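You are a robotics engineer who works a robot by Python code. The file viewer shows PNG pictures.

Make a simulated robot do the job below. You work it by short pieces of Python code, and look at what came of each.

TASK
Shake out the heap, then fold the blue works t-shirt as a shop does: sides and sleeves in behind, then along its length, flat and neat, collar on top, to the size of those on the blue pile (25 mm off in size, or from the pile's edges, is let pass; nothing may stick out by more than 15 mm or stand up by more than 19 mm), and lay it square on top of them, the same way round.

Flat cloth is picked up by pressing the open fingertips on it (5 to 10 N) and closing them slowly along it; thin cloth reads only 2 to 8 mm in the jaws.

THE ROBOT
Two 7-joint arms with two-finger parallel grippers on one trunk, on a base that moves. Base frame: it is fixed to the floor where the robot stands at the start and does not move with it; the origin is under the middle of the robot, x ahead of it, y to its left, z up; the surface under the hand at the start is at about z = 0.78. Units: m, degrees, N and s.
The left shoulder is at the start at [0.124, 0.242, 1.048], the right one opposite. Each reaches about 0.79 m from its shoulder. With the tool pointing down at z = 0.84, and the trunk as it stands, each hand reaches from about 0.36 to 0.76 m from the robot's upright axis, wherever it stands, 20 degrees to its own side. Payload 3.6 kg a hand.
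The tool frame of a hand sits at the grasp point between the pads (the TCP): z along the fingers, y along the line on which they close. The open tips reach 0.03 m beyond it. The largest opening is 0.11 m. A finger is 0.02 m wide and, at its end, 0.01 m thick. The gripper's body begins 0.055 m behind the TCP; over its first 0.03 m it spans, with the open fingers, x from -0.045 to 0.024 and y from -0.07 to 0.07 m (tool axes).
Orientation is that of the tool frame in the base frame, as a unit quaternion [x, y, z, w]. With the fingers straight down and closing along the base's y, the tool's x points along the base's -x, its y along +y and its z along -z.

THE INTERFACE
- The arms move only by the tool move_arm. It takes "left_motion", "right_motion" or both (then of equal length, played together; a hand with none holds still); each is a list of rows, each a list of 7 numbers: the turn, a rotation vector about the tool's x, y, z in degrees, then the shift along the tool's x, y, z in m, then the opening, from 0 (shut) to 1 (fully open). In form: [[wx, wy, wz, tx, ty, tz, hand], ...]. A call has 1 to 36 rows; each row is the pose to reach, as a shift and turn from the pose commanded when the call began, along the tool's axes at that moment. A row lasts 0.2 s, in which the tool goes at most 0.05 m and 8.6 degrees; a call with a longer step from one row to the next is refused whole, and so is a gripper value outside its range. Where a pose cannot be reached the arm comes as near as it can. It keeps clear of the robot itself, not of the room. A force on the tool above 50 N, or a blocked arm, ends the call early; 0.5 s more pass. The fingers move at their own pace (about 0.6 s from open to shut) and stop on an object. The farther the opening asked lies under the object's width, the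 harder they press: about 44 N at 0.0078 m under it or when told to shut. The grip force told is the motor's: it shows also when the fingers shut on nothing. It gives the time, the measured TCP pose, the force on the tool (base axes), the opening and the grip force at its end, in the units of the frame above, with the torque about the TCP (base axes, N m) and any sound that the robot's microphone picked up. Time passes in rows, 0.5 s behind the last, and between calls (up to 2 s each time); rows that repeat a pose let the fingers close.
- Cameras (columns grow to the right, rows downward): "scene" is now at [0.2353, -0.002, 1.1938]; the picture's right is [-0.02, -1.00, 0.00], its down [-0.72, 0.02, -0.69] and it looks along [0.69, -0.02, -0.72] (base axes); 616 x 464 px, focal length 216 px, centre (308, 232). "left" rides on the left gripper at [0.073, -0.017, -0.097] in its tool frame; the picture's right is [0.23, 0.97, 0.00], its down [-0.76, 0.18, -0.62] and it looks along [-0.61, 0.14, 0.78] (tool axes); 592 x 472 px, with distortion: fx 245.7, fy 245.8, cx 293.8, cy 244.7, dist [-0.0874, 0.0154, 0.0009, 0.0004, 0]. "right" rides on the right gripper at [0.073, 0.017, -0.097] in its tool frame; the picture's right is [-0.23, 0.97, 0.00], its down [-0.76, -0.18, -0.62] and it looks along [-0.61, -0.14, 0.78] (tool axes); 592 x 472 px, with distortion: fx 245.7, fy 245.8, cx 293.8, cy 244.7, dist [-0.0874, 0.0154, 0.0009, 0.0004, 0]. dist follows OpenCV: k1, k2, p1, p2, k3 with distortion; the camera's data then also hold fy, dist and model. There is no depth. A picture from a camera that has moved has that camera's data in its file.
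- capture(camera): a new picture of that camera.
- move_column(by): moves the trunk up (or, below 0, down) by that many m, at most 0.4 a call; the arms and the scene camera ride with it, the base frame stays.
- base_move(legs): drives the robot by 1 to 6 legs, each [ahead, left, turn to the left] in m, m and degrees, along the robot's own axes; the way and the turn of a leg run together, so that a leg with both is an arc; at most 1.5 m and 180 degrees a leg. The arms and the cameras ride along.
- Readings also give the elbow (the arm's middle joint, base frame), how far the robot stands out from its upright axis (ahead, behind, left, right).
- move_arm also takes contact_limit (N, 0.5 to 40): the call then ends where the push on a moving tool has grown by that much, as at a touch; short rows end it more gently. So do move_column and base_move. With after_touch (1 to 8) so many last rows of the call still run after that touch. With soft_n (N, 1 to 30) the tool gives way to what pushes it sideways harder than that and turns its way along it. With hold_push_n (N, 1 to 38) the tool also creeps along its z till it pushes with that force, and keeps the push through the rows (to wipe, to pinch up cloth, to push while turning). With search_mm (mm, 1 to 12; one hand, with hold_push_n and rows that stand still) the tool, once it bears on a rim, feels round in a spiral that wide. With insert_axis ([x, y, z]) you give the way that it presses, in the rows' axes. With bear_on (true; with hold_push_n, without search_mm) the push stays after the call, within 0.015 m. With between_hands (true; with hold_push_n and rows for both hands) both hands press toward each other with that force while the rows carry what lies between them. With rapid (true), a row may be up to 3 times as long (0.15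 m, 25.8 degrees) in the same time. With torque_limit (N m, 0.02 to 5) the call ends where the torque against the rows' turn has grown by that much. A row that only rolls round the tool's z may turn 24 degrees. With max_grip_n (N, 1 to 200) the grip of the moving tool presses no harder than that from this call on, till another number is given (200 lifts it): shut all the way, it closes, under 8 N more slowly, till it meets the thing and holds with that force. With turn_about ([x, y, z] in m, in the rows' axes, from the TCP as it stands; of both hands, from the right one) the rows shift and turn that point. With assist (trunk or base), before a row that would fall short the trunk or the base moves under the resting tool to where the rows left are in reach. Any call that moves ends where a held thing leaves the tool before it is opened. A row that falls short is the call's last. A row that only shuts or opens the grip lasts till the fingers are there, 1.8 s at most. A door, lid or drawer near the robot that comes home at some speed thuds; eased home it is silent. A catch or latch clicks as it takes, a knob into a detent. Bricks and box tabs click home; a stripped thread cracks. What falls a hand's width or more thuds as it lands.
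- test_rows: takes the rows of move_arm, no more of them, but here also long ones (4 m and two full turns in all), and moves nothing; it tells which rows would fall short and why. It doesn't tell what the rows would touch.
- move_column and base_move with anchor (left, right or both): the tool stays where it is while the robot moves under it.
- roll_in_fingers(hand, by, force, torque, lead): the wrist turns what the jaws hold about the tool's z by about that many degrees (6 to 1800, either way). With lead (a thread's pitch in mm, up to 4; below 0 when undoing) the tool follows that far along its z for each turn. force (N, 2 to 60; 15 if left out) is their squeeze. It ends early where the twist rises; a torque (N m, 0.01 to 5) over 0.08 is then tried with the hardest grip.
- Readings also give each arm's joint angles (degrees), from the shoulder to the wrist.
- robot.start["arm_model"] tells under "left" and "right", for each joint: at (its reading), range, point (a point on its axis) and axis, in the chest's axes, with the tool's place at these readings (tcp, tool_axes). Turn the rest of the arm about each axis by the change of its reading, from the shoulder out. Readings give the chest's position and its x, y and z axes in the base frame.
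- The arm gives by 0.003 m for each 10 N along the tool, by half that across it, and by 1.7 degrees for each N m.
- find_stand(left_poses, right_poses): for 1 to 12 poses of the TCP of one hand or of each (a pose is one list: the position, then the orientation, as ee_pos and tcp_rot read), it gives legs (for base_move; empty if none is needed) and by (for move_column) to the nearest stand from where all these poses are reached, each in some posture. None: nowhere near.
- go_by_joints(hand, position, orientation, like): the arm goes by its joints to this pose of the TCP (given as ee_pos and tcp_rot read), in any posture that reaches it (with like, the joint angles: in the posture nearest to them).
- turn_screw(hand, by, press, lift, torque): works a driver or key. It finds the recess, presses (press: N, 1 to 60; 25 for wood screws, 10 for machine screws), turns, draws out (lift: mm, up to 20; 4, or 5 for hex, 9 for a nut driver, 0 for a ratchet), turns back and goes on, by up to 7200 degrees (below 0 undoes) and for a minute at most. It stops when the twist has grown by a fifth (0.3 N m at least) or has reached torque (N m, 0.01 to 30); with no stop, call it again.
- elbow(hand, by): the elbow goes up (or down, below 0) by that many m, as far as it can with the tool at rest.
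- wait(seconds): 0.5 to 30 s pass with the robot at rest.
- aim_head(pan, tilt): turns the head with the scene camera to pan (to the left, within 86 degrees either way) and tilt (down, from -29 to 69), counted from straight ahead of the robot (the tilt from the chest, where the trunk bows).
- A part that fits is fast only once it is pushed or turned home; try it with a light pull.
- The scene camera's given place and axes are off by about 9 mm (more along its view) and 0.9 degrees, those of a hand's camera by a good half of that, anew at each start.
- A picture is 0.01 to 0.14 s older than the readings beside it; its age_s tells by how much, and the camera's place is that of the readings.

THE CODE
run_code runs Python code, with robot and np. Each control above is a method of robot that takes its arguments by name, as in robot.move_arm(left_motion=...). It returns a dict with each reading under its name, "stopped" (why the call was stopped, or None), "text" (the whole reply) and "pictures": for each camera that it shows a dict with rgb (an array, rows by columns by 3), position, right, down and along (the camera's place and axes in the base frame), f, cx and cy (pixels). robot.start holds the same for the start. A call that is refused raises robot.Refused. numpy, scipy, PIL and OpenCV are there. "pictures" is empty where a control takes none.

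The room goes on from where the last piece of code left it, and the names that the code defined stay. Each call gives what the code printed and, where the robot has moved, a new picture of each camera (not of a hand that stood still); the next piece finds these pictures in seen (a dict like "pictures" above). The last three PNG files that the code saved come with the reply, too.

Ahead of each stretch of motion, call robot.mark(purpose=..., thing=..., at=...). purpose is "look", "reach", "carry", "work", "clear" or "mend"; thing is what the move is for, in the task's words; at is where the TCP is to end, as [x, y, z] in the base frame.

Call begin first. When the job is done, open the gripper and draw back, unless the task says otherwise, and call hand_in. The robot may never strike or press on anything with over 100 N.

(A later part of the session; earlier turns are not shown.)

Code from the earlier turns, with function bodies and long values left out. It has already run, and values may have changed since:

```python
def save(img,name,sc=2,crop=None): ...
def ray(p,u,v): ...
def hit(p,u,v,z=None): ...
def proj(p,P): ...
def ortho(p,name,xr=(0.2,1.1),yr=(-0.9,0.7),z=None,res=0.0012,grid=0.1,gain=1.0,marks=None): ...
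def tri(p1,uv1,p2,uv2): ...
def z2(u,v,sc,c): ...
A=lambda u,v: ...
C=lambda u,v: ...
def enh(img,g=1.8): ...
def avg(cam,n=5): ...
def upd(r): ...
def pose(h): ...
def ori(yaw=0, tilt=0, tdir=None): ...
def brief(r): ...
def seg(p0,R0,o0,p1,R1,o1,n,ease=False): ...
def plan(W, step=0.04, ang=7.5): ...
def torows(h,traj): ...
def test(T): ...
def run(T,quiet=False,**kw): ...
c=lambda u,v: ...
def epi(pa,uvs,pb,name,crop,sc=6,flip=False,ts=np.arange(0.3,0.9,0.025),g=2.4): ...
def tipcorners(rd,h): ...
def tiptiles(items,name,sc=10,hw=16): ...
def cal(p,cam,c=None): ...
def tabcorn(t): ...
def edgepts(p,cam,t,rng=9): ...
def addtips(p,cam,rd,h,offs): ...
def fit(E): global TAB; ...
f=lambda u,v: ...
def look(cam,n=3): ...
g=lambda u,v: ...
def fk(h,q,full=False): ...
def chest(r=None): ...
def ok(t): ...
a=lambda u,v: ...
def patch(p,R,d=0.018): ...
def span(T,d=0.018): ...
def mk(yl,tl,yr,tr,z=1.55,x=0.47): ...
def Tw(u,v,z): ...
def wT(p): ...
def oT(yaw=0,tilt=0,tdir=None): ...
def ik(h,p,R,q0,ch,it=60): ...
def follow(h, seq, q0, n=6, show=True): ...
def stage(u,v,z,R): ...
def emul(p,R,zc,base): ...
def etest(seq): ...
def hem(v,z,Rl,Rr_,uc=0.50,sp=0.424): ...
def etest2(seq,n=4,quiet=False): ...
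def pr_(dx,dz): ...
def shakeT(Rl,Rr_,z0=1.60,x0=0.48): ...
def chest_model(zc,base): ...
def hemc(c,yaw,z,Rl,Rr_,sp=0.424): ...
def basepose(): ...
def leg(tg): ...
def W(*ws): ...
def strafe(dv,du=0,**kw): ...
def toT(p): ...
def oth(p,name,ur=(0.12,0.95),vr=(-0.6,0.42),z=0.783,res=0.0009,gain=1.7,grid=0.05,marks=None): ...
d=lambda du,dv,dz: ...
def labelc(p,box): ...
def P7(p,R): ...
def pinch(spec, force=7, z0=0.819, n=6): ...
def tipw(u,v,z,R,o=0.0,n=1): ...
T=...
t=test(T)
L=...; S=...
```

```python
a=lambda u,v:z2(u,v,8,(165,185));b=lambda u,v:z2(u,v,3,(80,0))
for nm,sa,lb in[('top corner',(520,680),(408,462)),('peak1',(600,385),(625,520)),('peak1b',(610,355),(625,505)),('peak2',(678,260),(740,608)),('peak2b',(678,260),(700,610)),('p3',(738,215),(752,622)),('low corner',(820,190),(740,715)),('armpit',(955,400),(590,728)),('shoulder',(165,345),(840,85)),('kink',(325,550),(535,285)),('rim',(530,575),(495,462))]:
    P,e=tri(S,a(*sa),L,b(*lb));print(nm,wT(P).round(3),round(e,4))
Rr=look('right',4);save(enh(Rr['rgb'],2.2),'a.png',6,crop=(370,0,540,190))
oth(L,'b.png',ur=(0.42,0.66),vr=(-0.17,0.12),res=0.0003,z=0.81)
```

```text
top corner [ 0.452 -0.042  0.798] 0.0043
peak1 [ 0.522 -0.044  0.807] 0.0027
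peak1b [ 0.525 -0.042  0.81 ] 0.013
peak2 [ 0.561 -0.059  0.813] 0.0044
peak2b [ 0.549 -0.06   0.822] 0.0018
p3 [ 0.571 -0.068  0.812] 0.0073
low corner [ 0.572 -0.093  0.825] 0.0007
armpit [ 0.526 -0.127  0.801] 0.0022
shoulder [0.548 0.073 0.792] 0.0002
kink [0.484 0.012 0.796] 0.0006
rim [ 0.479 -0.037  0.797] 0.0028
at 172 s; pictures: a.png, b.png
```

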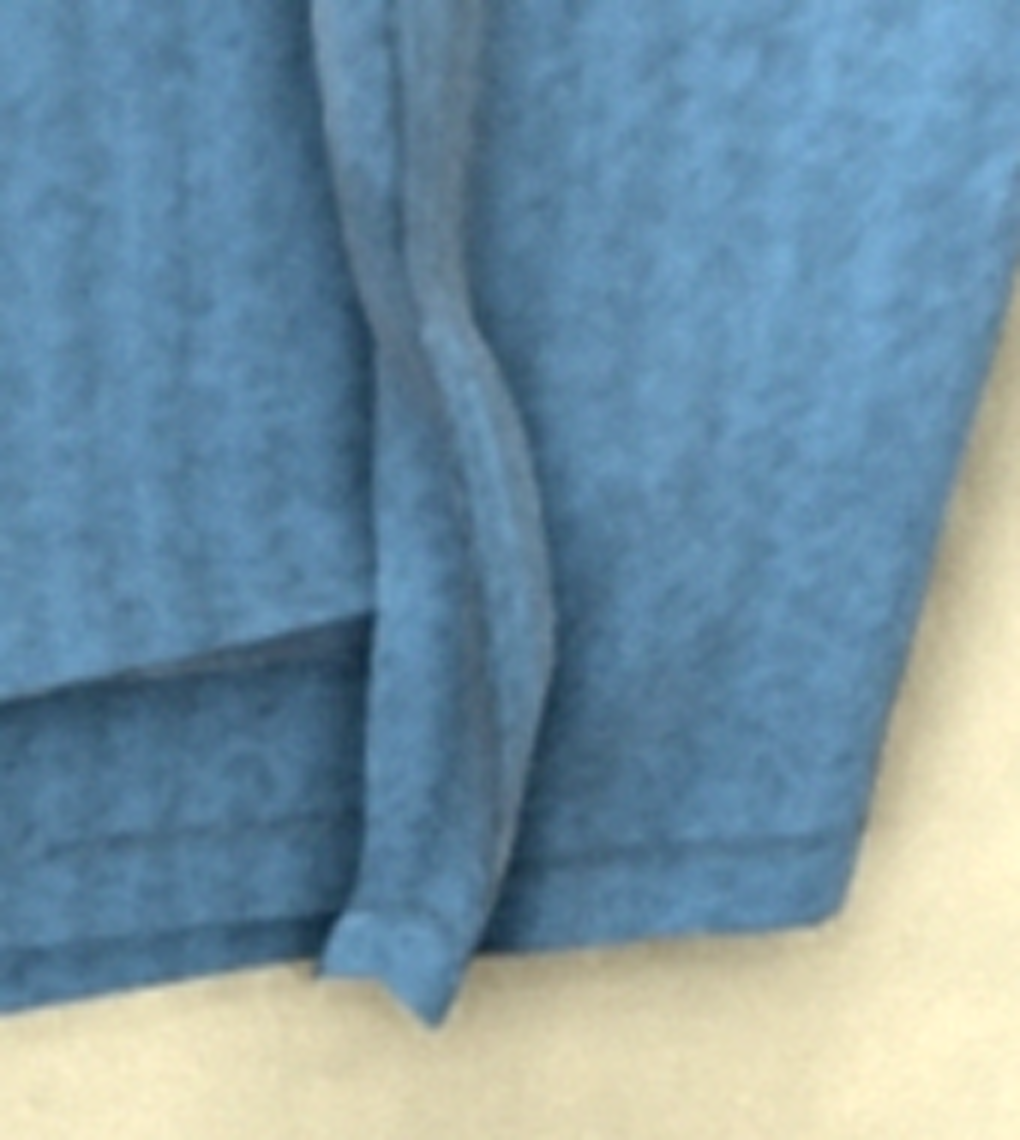

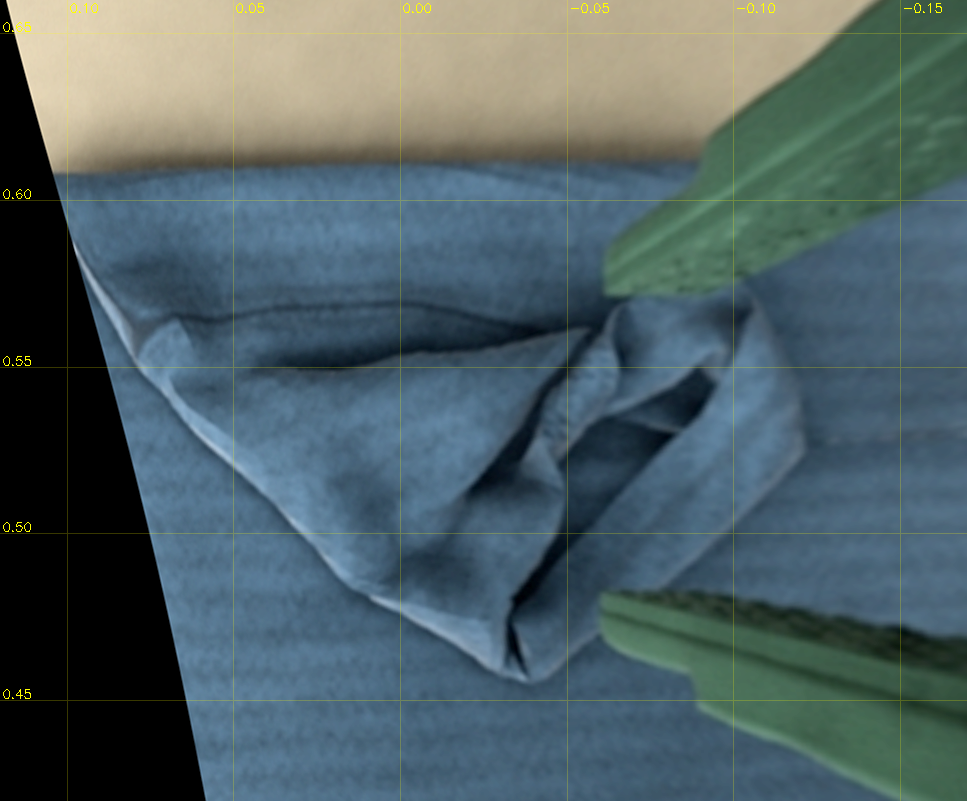

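```python
robot.mark(purpose="mend",thing="t-shirt: turn the far cuff over flat",at=Tw(0.483,-0.17,0.836).tolist())
Rg=oT(-52)
T=plan({'left':[tipw(0.565,-0.100,0.85,Rg,0.42),tipw(0.565,-0.100,0.804,Rg,0.42,3),tipw(0.560,-0.104,0.804,Rg,0.0,5),tipw(0.560,-0.104,0.804,Rg,0.0,1)]},step=0.03)
t=test(T)
if ok(t):
    r=run(T)
    if r['left_width']>0.0012:
        T=plan({'left':[tipw(0.548,-0.114,0.828,oT(-52,5,40)),tipw(0.52,-0.137,0.838,oT(-55,15,40)),tipw(0.492,-0.160,0.815,oT(-58,25,40)),tipw(0.484,-0.166,0.806,oT(-58,28,40))]},step=0.015)
        t=test(T)
        if ok(t): r=run(T)
    S=look('scene',4);L=look('left',3);save(enh(L['rgb'],2.0),'b.png',3,crop=(80,0,480,320));save(enh(S['rgb'],2.6),'c.png',7,crop=(165,175,345,305))
```

```text
every row is in reach
t 175.6 stopped None
left [ 0.569 -0.033  0.834] z [-0.    0.01 -1.  ] F [0.0, 0.3, 0.0] w 0.0031 gf 28.9 q [117.6, 23.5, -88.8, 95.1, 132.7, -114.0, 57.4]
right [ 0.478 -0.435  0.931] z [-0.  0. -1.] F [0.0, 0.0, 0.1] w 0.0451 gf 0.0 q [126.0, 72.2, -74.6, 128.3, -122.4, 140.7, -83.8]
left joints allow a turn about the tool's z of: [260.0, -160.0] | trunk travel left (down, up): [-0.101, 0.663] | robot x, y, heading: [0.016, -0.1822, 7.3] | chest position: [0.1498, -0.1646, 0.9866] | head pan, tilt: [-0.1, 50.0]
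every row is in reach
t 178.1 stopped None
left [ 0.492 -0.115  0.833] z [ 0.32  0.34 -0.88] F [0.2, 0.3, -0.3] w 0.0031 gf 28.9 q [131.5, 2.2, -102.3, 110.4, 128.0, -117.9, 87.0]
right [ 0.478 -0.435  0.931] z [-0.  0. -1.] F [-0.5, 0.0, -0.3] w 0.0451 gf 0.1 q [125.8, 72.2, -74.6, 128.3, -122.5, 140.4, -83.7]
left joints allow a turn about the tool's z of: [290.0, -120.0] | trunk travel left (down, up): [-0.101, 0.663] | robot x, y, heading: [0.016, -0.1822, 7.3] | chest position: [0.1491, -0.1649, 0.9875] | head pan, tilt: [-0.1, 50.0]
at 178 s; pictures: scene, left, b.png, c.png
```

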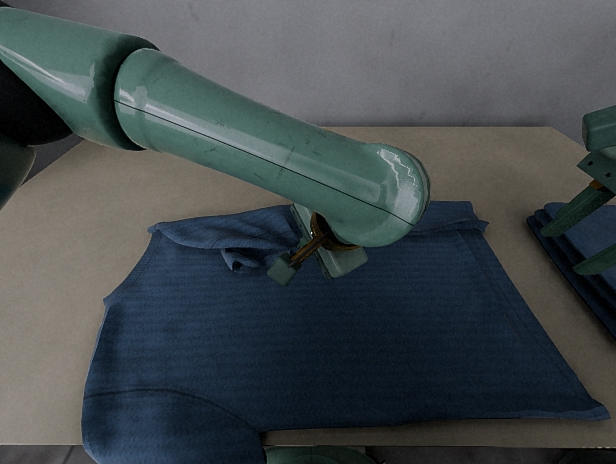

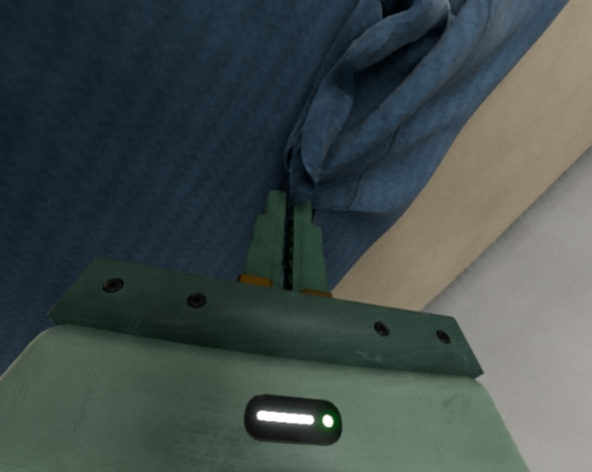

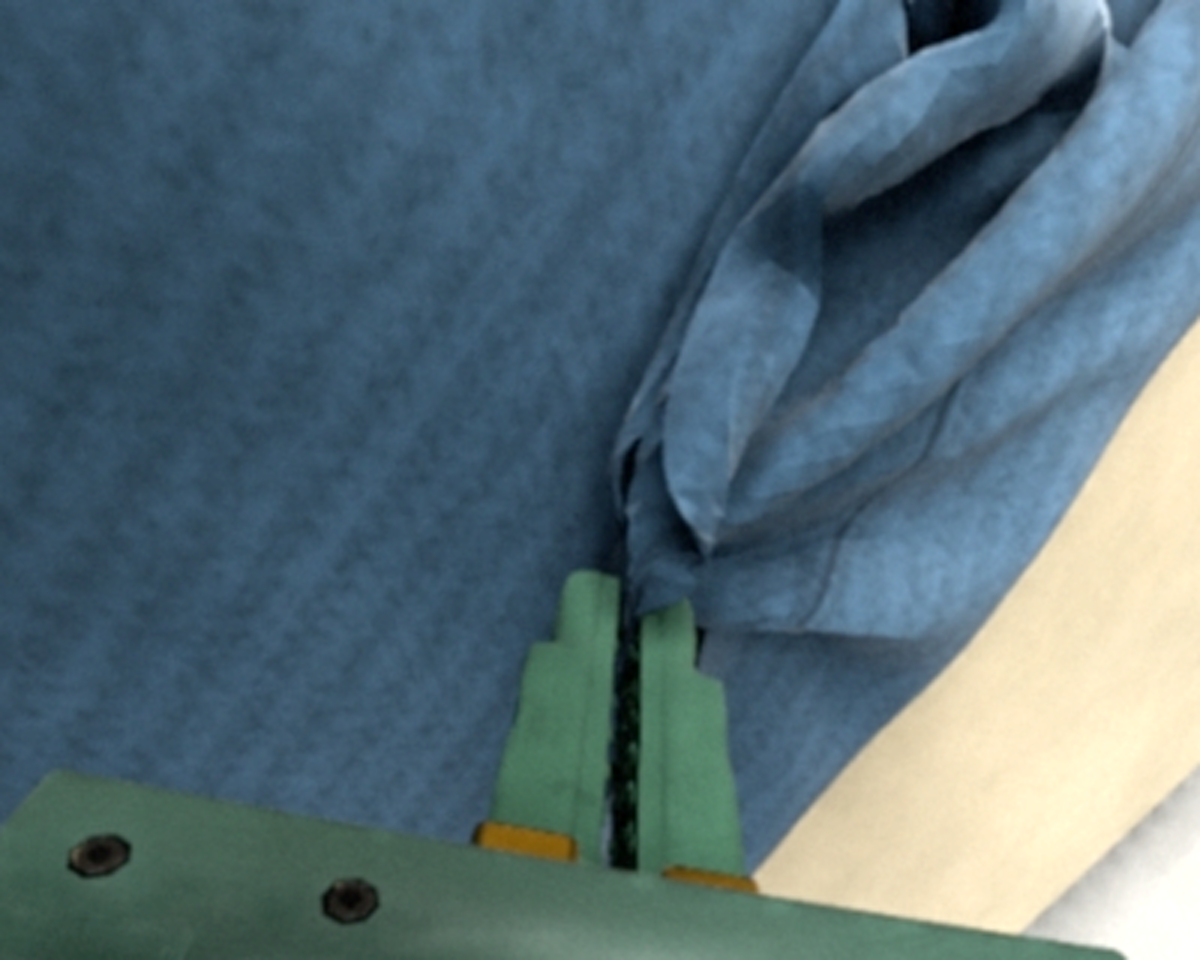

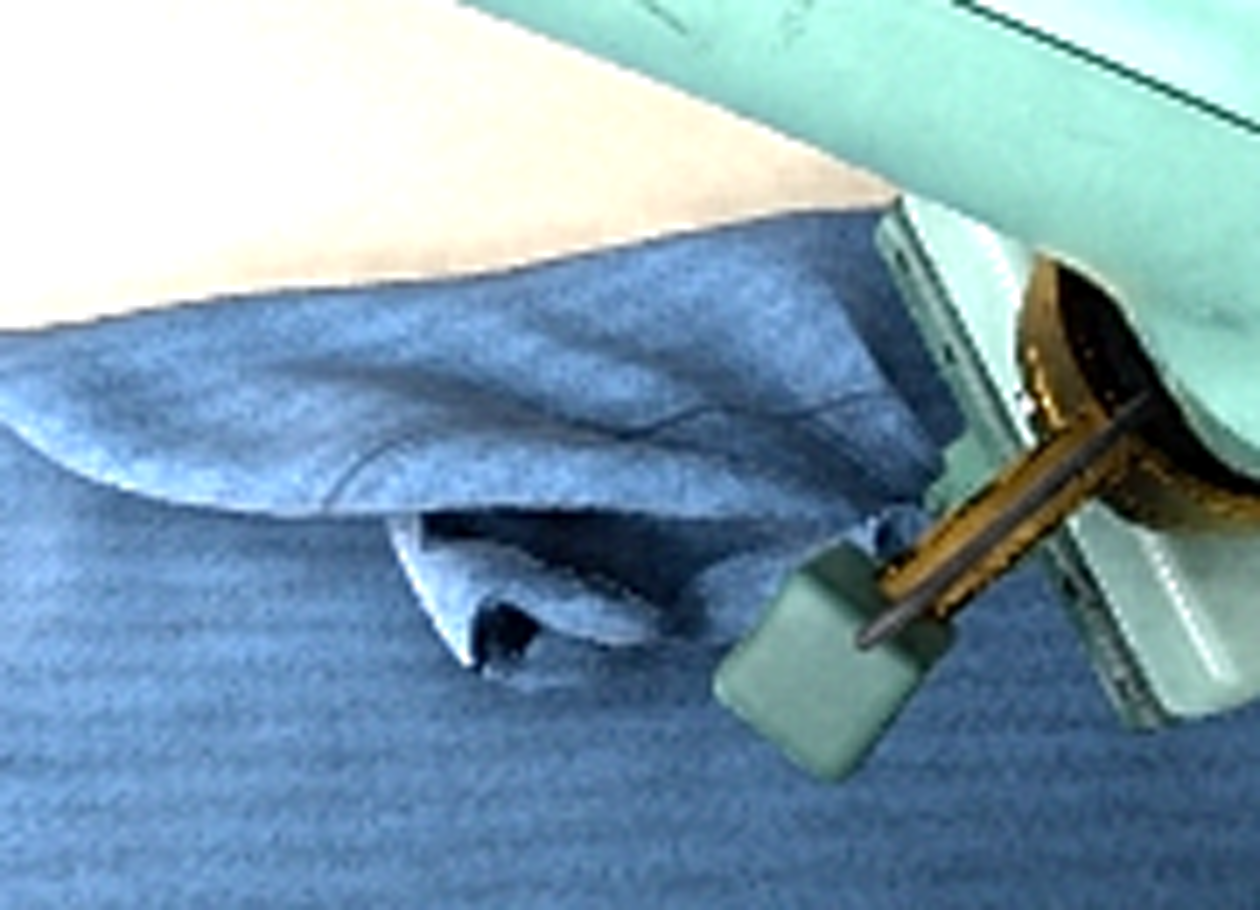

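```python
robot.mark(purpose="mend",thing="t-shirt: lift the bunched far sleeve straight",at=Tw(0.68,-0.03,0.955).tolist())
T=plan({'left':[tipw(0.505,-0.135,0.85,oT(-60,18,40)),tipw(0.56,-0.08,0.915,oT(-70,10,20)),tipw(0.635,-0.04,0.94,oT(-80,10,0)),tipw(0.685,-0.03,0.925,oT(-85,12,0))]},step=0.025)
t=test(T)
if ok(t):
    r=run(T)
    S=look('scene',4);L=look('left',3);save(enh(L['rgb'],2.0),'b.png',3,crop=(80,0,480,320));save(enh(S['rgb'],2.6),'c.png',6,crop=(135,115,345,285))
```

```text
every row is in reach
t 182.4 stopped None
left [0.677 0.054 0.953] z [ 0.2   0.02 -0.98] F [0.0, -0.2, -0.3] w 0.0031 gf 28.4 q [120.0, 21.4, -71.1, 69.1, 128.5, -132.2, 9.1]
right [ 0.478 -0.435  0.93 ] z [-0.  0. -1.] F [0.2, 0.1, -0.4] w 0.0451 gf 0.1 q [126.1, 72.2, -74.5, 128.3, -122.4, 140.7, -83.8]
left joints allow a turn about the tool's z of: [200.0, -200.0] | trunk travel left (down, up): [-0.101, 0.663] | robot x, y, heading: [0.016, -0.1822, 7.3] | chest position: [0.1498, -0.1649, 0.9862] | head pan, tilt: [-0.1, 50.0]
at 183 s; pictures: scene, left, b.png, c.png
```

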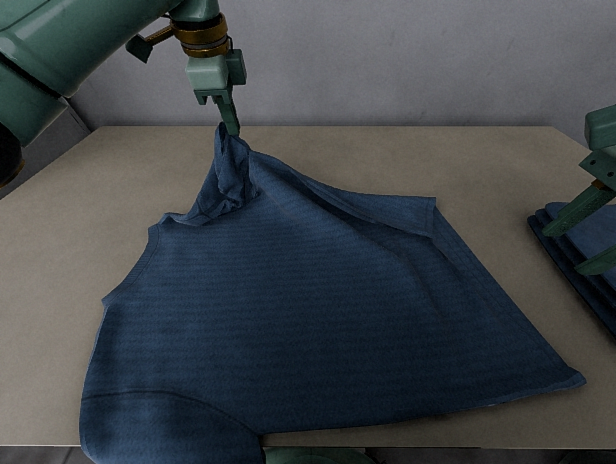

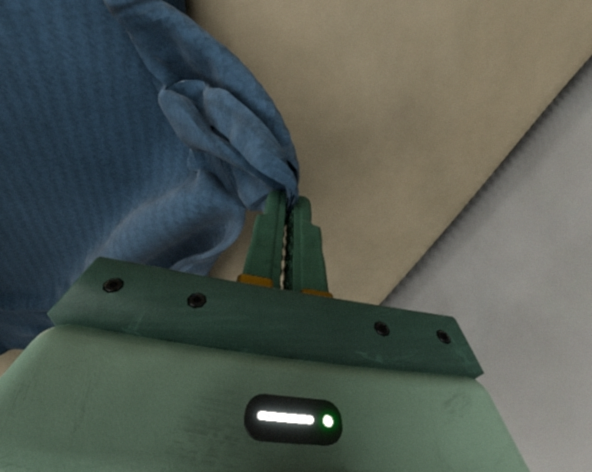

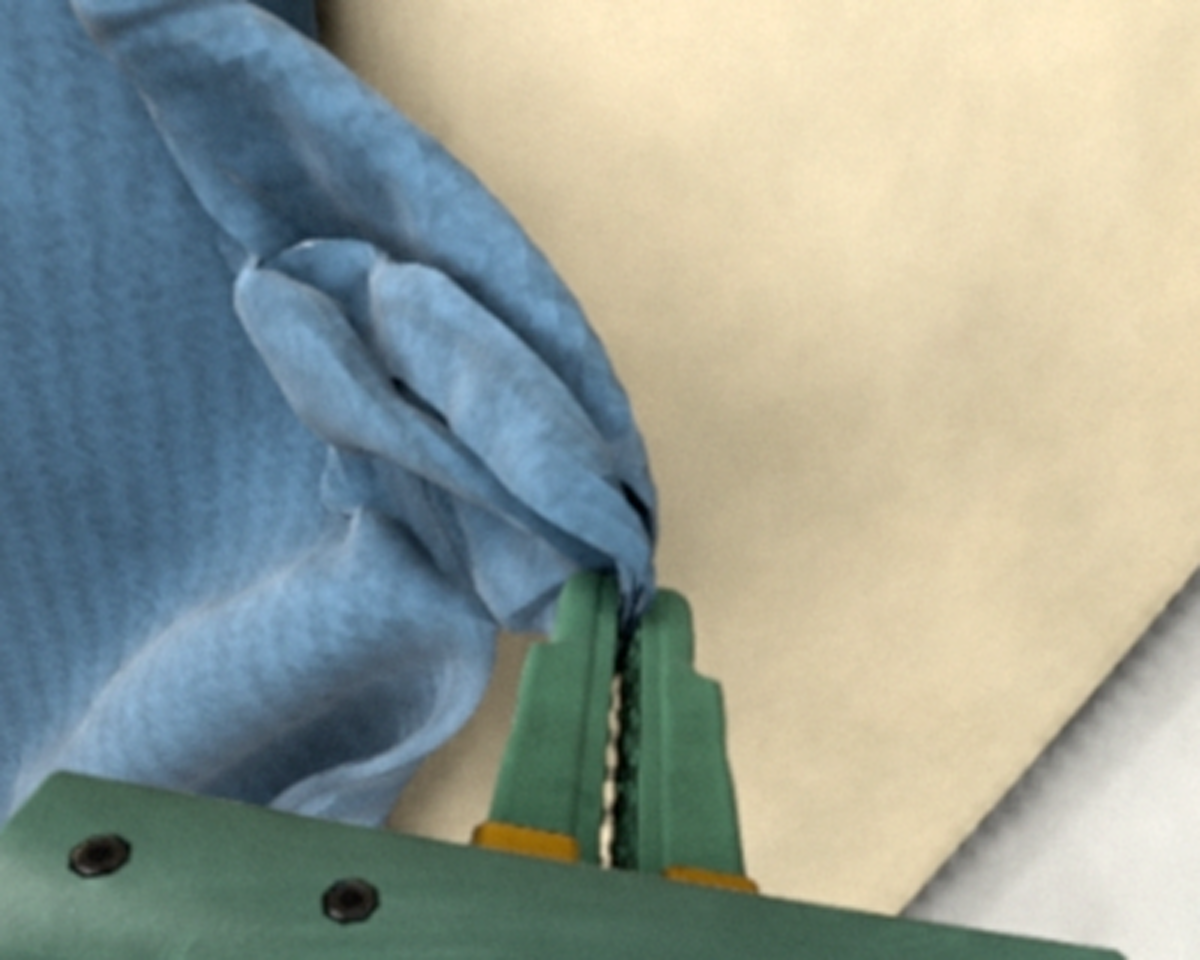

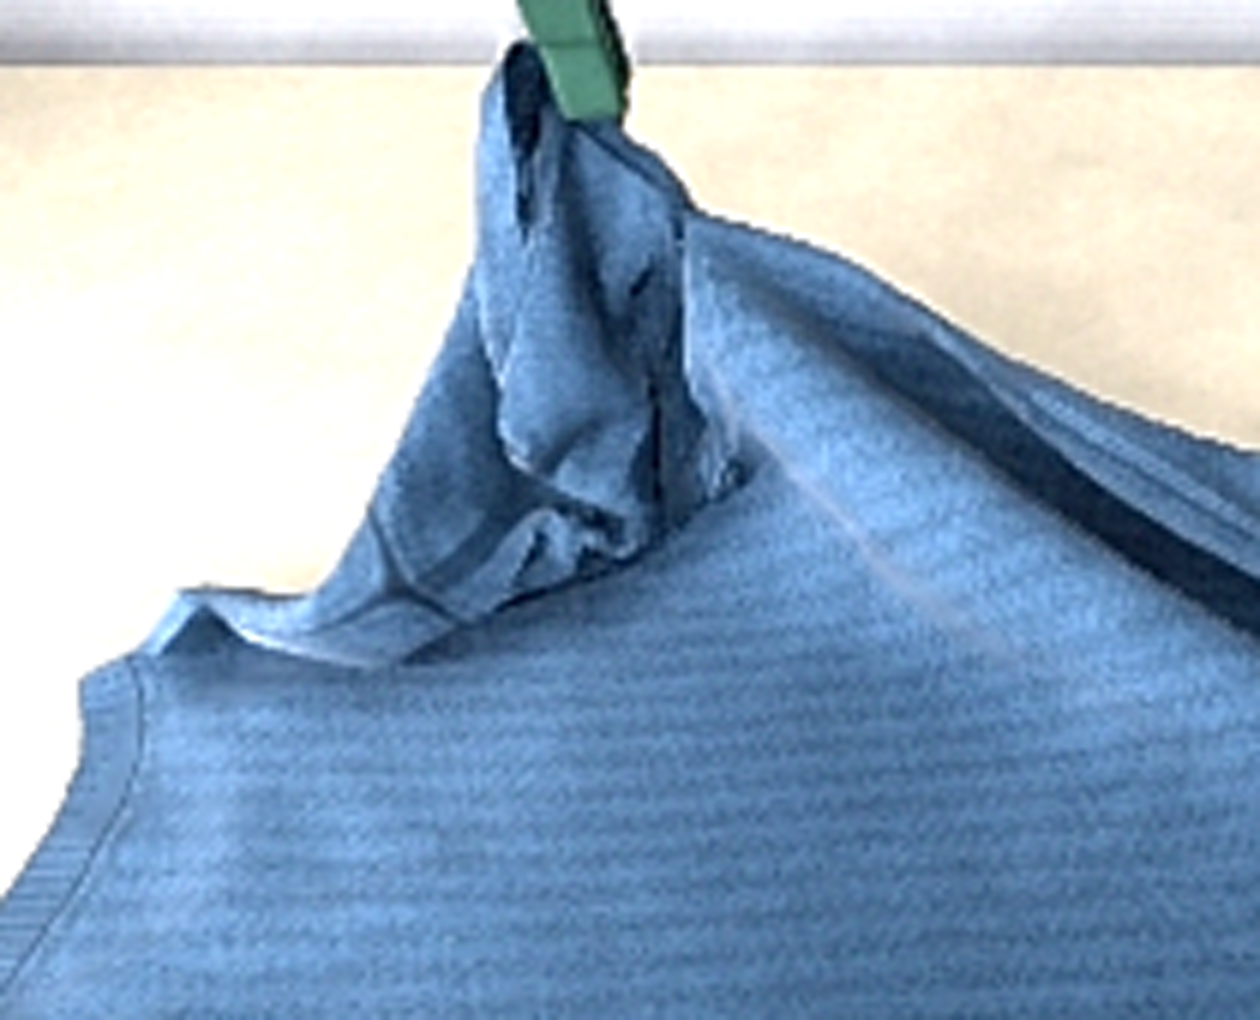

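```python
Rr=look('right',3)
oth(S,'a.png',vr=(-0.7,0.3),z=0.786);oth(Rr,'b.png',ur=(0.2,0.75),vr=(-0.62,-0.25),res=0.0006,z=0.786)
```

```text
at 183 s; pictures: a.png, b.png
```

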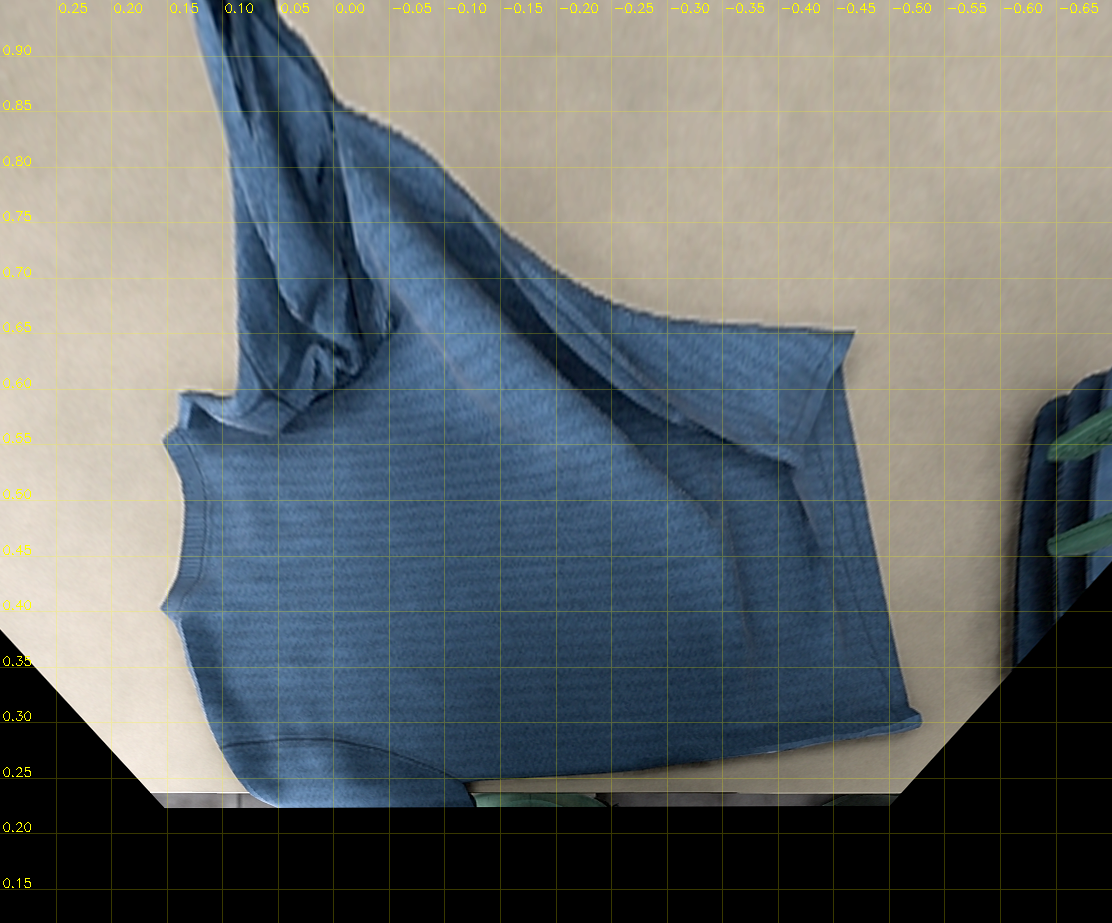

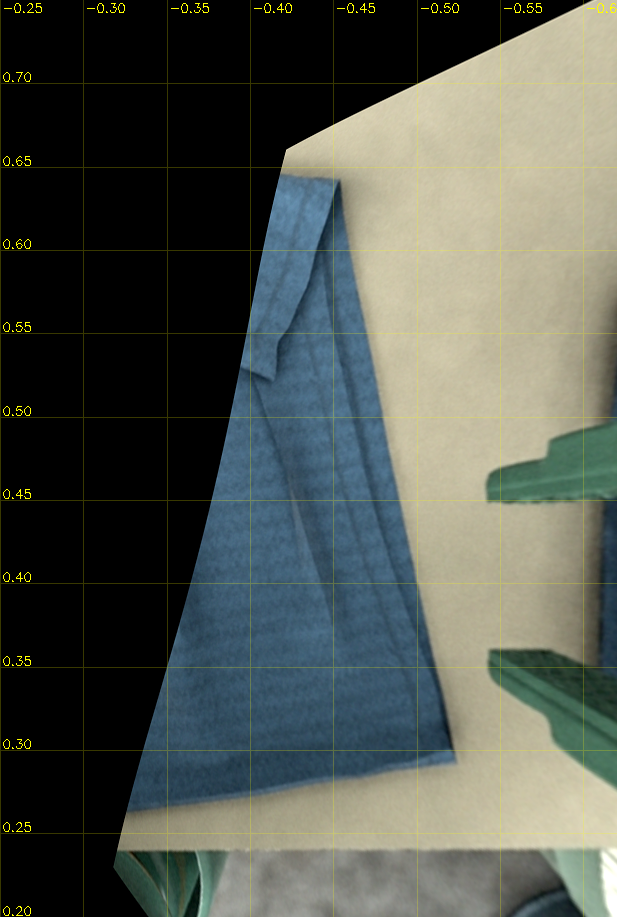

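```python
robot.mark(purpose="mend",thing="t-shirt: draw the far hem back and lay the far side out flat",at=Tw(0.60,-0.512,0.825).tolist())
r=pinch({'right':(0.634,-0.432,-90,0.042,(-0.016,0),0.826)})
print(wT(pose('right')[0]))
if r and r['right_width']>0.002:
    T=plan({'left':[tipw(0.70,-0.07,0.895,oT(-85,14,0)),tipw(0.725,-0.11,0.85,oT(-80,18,0)),tipw(0.745,-0.125,0.806,oT(-75,20,0))],
            'right':[tipw(0.613,-0.455,0.803,oT(-90)),tipw(0.604,-0.49,0.803,oT(-90)),tipw(0.595,-0.511,0.798,oT(-90))]},step=0.016)
    t=test(T)
    if ok(t):
        r=run(T)
        S=look('scene',4);L=look('left',3);oth(S,'a.png',vr=(-0.7,0.3),z=0.786);save(enh(L['rgb'],2.0),'b.png',2);save(enh(S['rgb'],2.6),'c.png',6,crop=(135,115,345,285))
```

```text
every row is in reach
t 185.0 stopped None
left [0.677 0.054 0.953] z [ 0.2   0.02 -0.98] F [-0.2, 0.1, -0.4] w 0.0031 gf 28.8 q [119.6, 21.3, -71.1, 69.0, 128.2, -132.0, 8.9]
right [ 0.683 -0.35   0.826] z [-0. -0. -1.] F [-0.2, 0.2, -0.3] w 0.0421 gf 0.0 q [112.9, 40.8, -84.6, 82.9, -130.0, 118.3, -87.5]
right joints allow a turn about the tool's z of: [270.0, -90.0] | trunk travel left (down, up): [-0.101, 0.663] | robot x, y, heading: [0.016, -0.1822, 7.3] | chest position: [0.1492, -0.1647, 0.9878] | head pan, tilt: [-0.1, 50.0]
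t 187.8 stopped None
left [0.677 0.055 0.954] z [ 0.2   0.02 -0.98] F [0.1, -0.1, -0.2] w 0.0031 gf 28.5 q [119.7, 21.3, -71.0, 68.8, 128.2, -132.0, 8.8]
right [ 0.667 -0.351  0.816] z [ 0.01  0.   -1.  ] F [2.1, 0.4, 7.2] w 0.0034 gf 39.6 q [111.1, 43.2, -83.8, 88.3, -130.3, 116.9, -83.7]
right joints allow a turn about the tool's z of: [270.0, -90.0] | trunk travel left (down, up): [-0.101, 0.663] | robot x, y, heading: [0.016, -0.1822, 7.3] | chest position: [0.1487, -0.1645, 0.9879] | head pan, tilt: [-0.1, 50.0]
[ 0.61842706 -0.43147622  0.8163    ]
every row is in reach
t 190.9 stopped None
left [ 0.745 -0.032  0.834] z [ 0.34  0.04 -0.94] F [0.0, 0.3, 0.0] w 0.0031 gf 28.8 q [106.4, 5.7, -70.0, 56.2, 93.6, -107.5, 4.9]
right [ 0.654 -0.432  0.824] z [-0.  0. -1.] F [-0.3, 0.8, -0.2] w 0.0034 gf 39.1 q [113.6, 55.2, -85.6, 92.2, -128.3, 117.8, -92.5]
left joints allow a turn about the tool's z of: [170.0, -170.0] | right joints allow a turn about the tool's z of: [280.0, -80.0] | trunk travel left (down, up): [-0.101, 0.663] | robot x, y, heading: [0.016, -0.1822, 7.3] | chest position: [0.1496, -0.1647, 0.9868] | head pan, tilt: [-0.1, 50.0]
at 191 s; pictures: scene, right, left, a.png, b.png, c.png
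```

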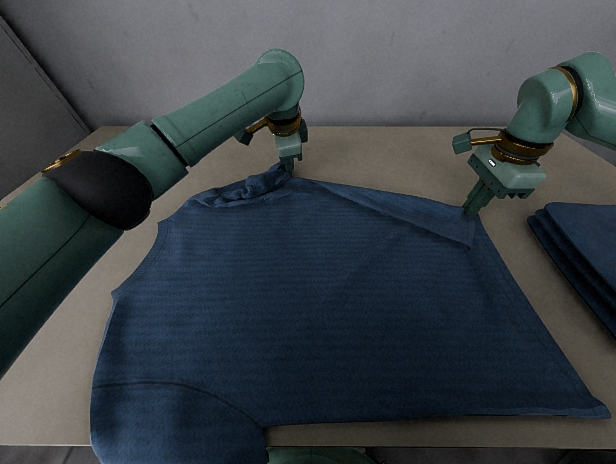

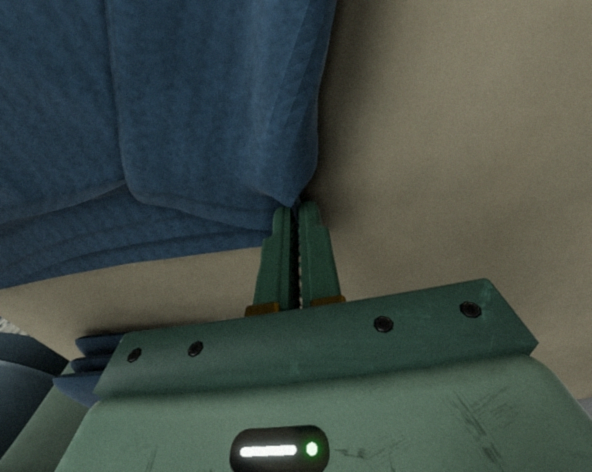

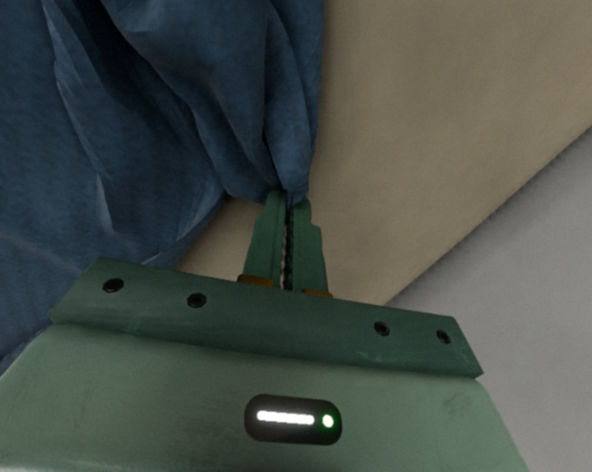

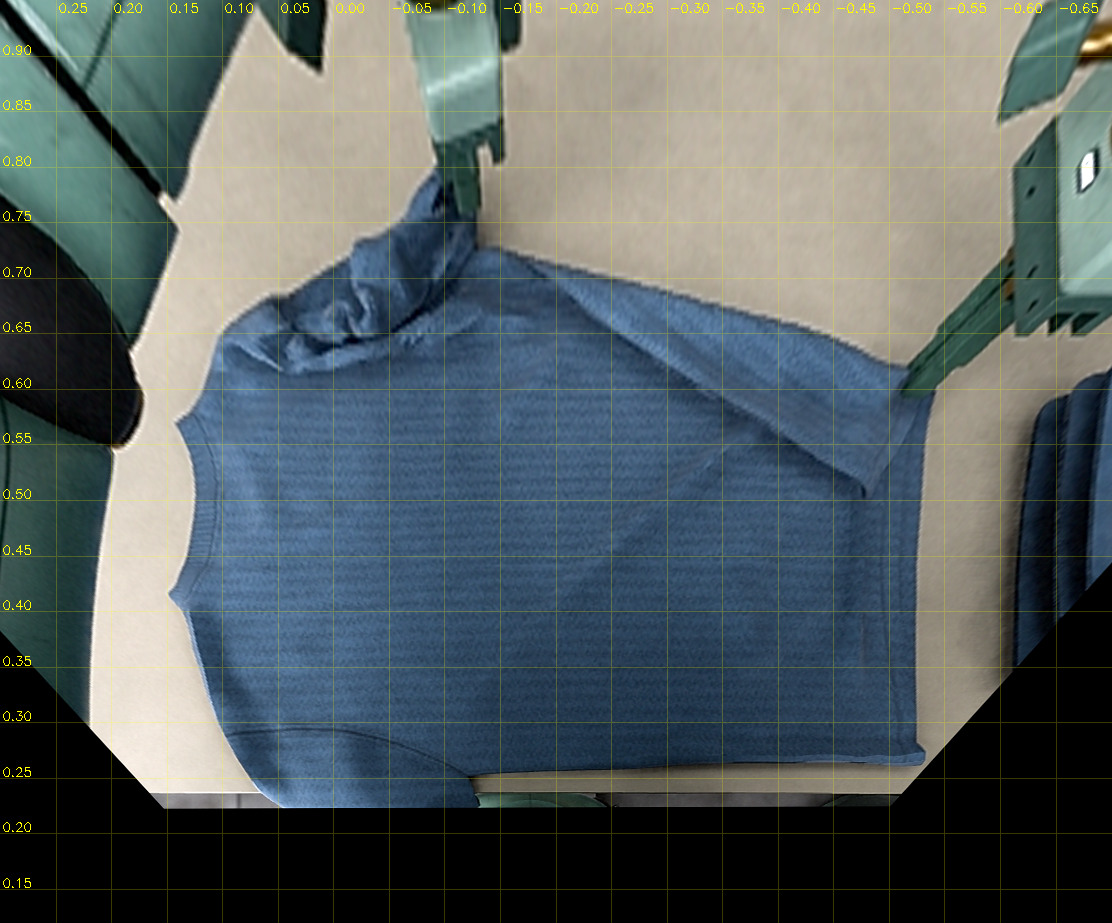

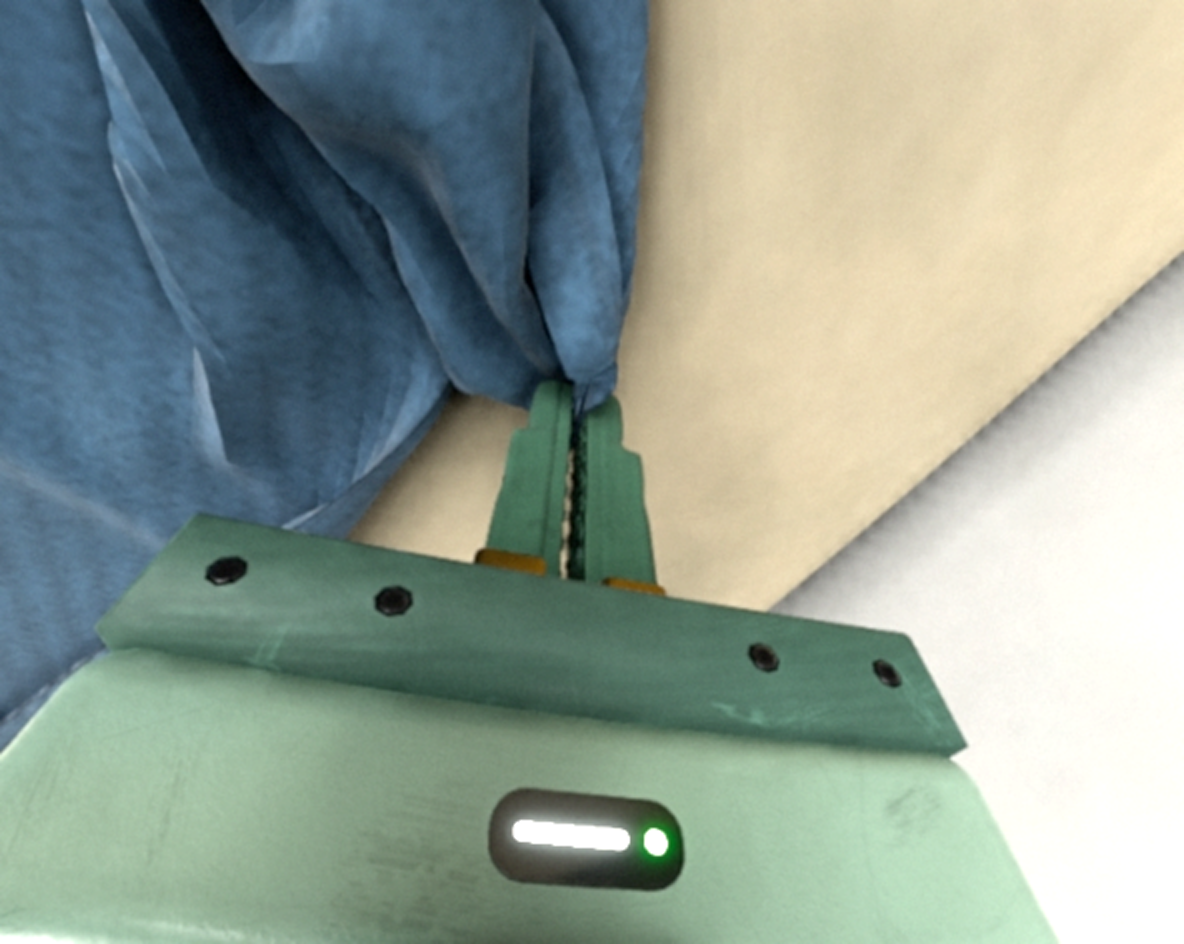

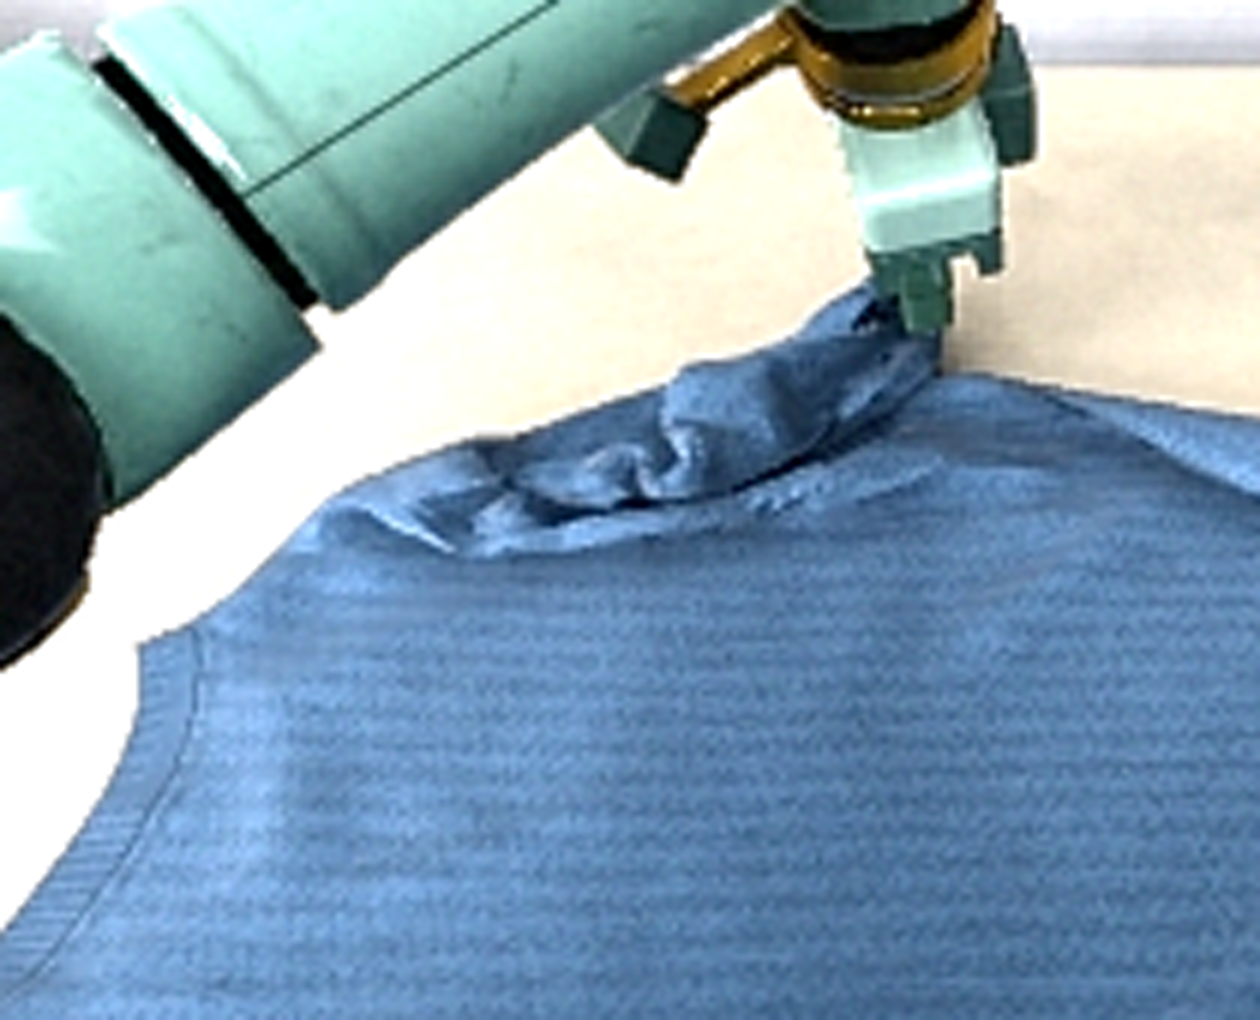

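```python
robot.mark(purpose="mend",thing="t-shirt: reach for the far sleeve's upper cuff corner",at=Tw(0.68,-0.02,0.84).tolist())
T=plan({'left':[tipw(0.745,-0.125,0.812,oT(-75,20,0),0.25,2),tipw(0.745,-0.12,0.85,oT(-80,15,0),0.4),tipw(0.69,-0.045,0.885,oT(-90,0,0),0.8)]},step=0.03)
t=test(T)
if ok(t):
    r=run(T)
    S=look('scene',5);L=look('left',5);save(enh(L['rgb'],2.2),'b.png',4,crop=(130,0,430,290));save(enh(S['rgb'],2.6),'c.png',8,crop=(165,140,325,230))
    oth(L,'a.png',ur=(0.56,0.82),vr=(-0.18,0.12),res=0.0003,z=0.80,gain=2)
```

```text
every row is in reach
t 192.9 stopped None
left [0.691 0.041 0.916] z [ 0. -0. -1.] F [0.2, 0.1, -0.2] w 0.0881 gf 0.0 q [116.0, 11.2, -67.0, 49.8, 133.3, -142.7, 3.1]
right [ 0.654 -0.434  0.824] z [-0.  0. -1.] F [0.0, 0.5, -0.2] w 0.0034 gf 39.4 q [113.6, 55.2, -85.6, 92.3, -128.4, 117.8, -92.5]
left joints allow a turn about the tool's z of: [190.0, -200.0] | trunk travel left (down, up): [-0.101, 0.663] | robot x, y, heading: [0.016, -0.1822, 7.3] | chest position: [0.1496, -0.165, 0.9868] | head pan, tilt: [-0.1, 50.0]
at 193 s; pictures: scene, left, b.png, c.png, a.png
```

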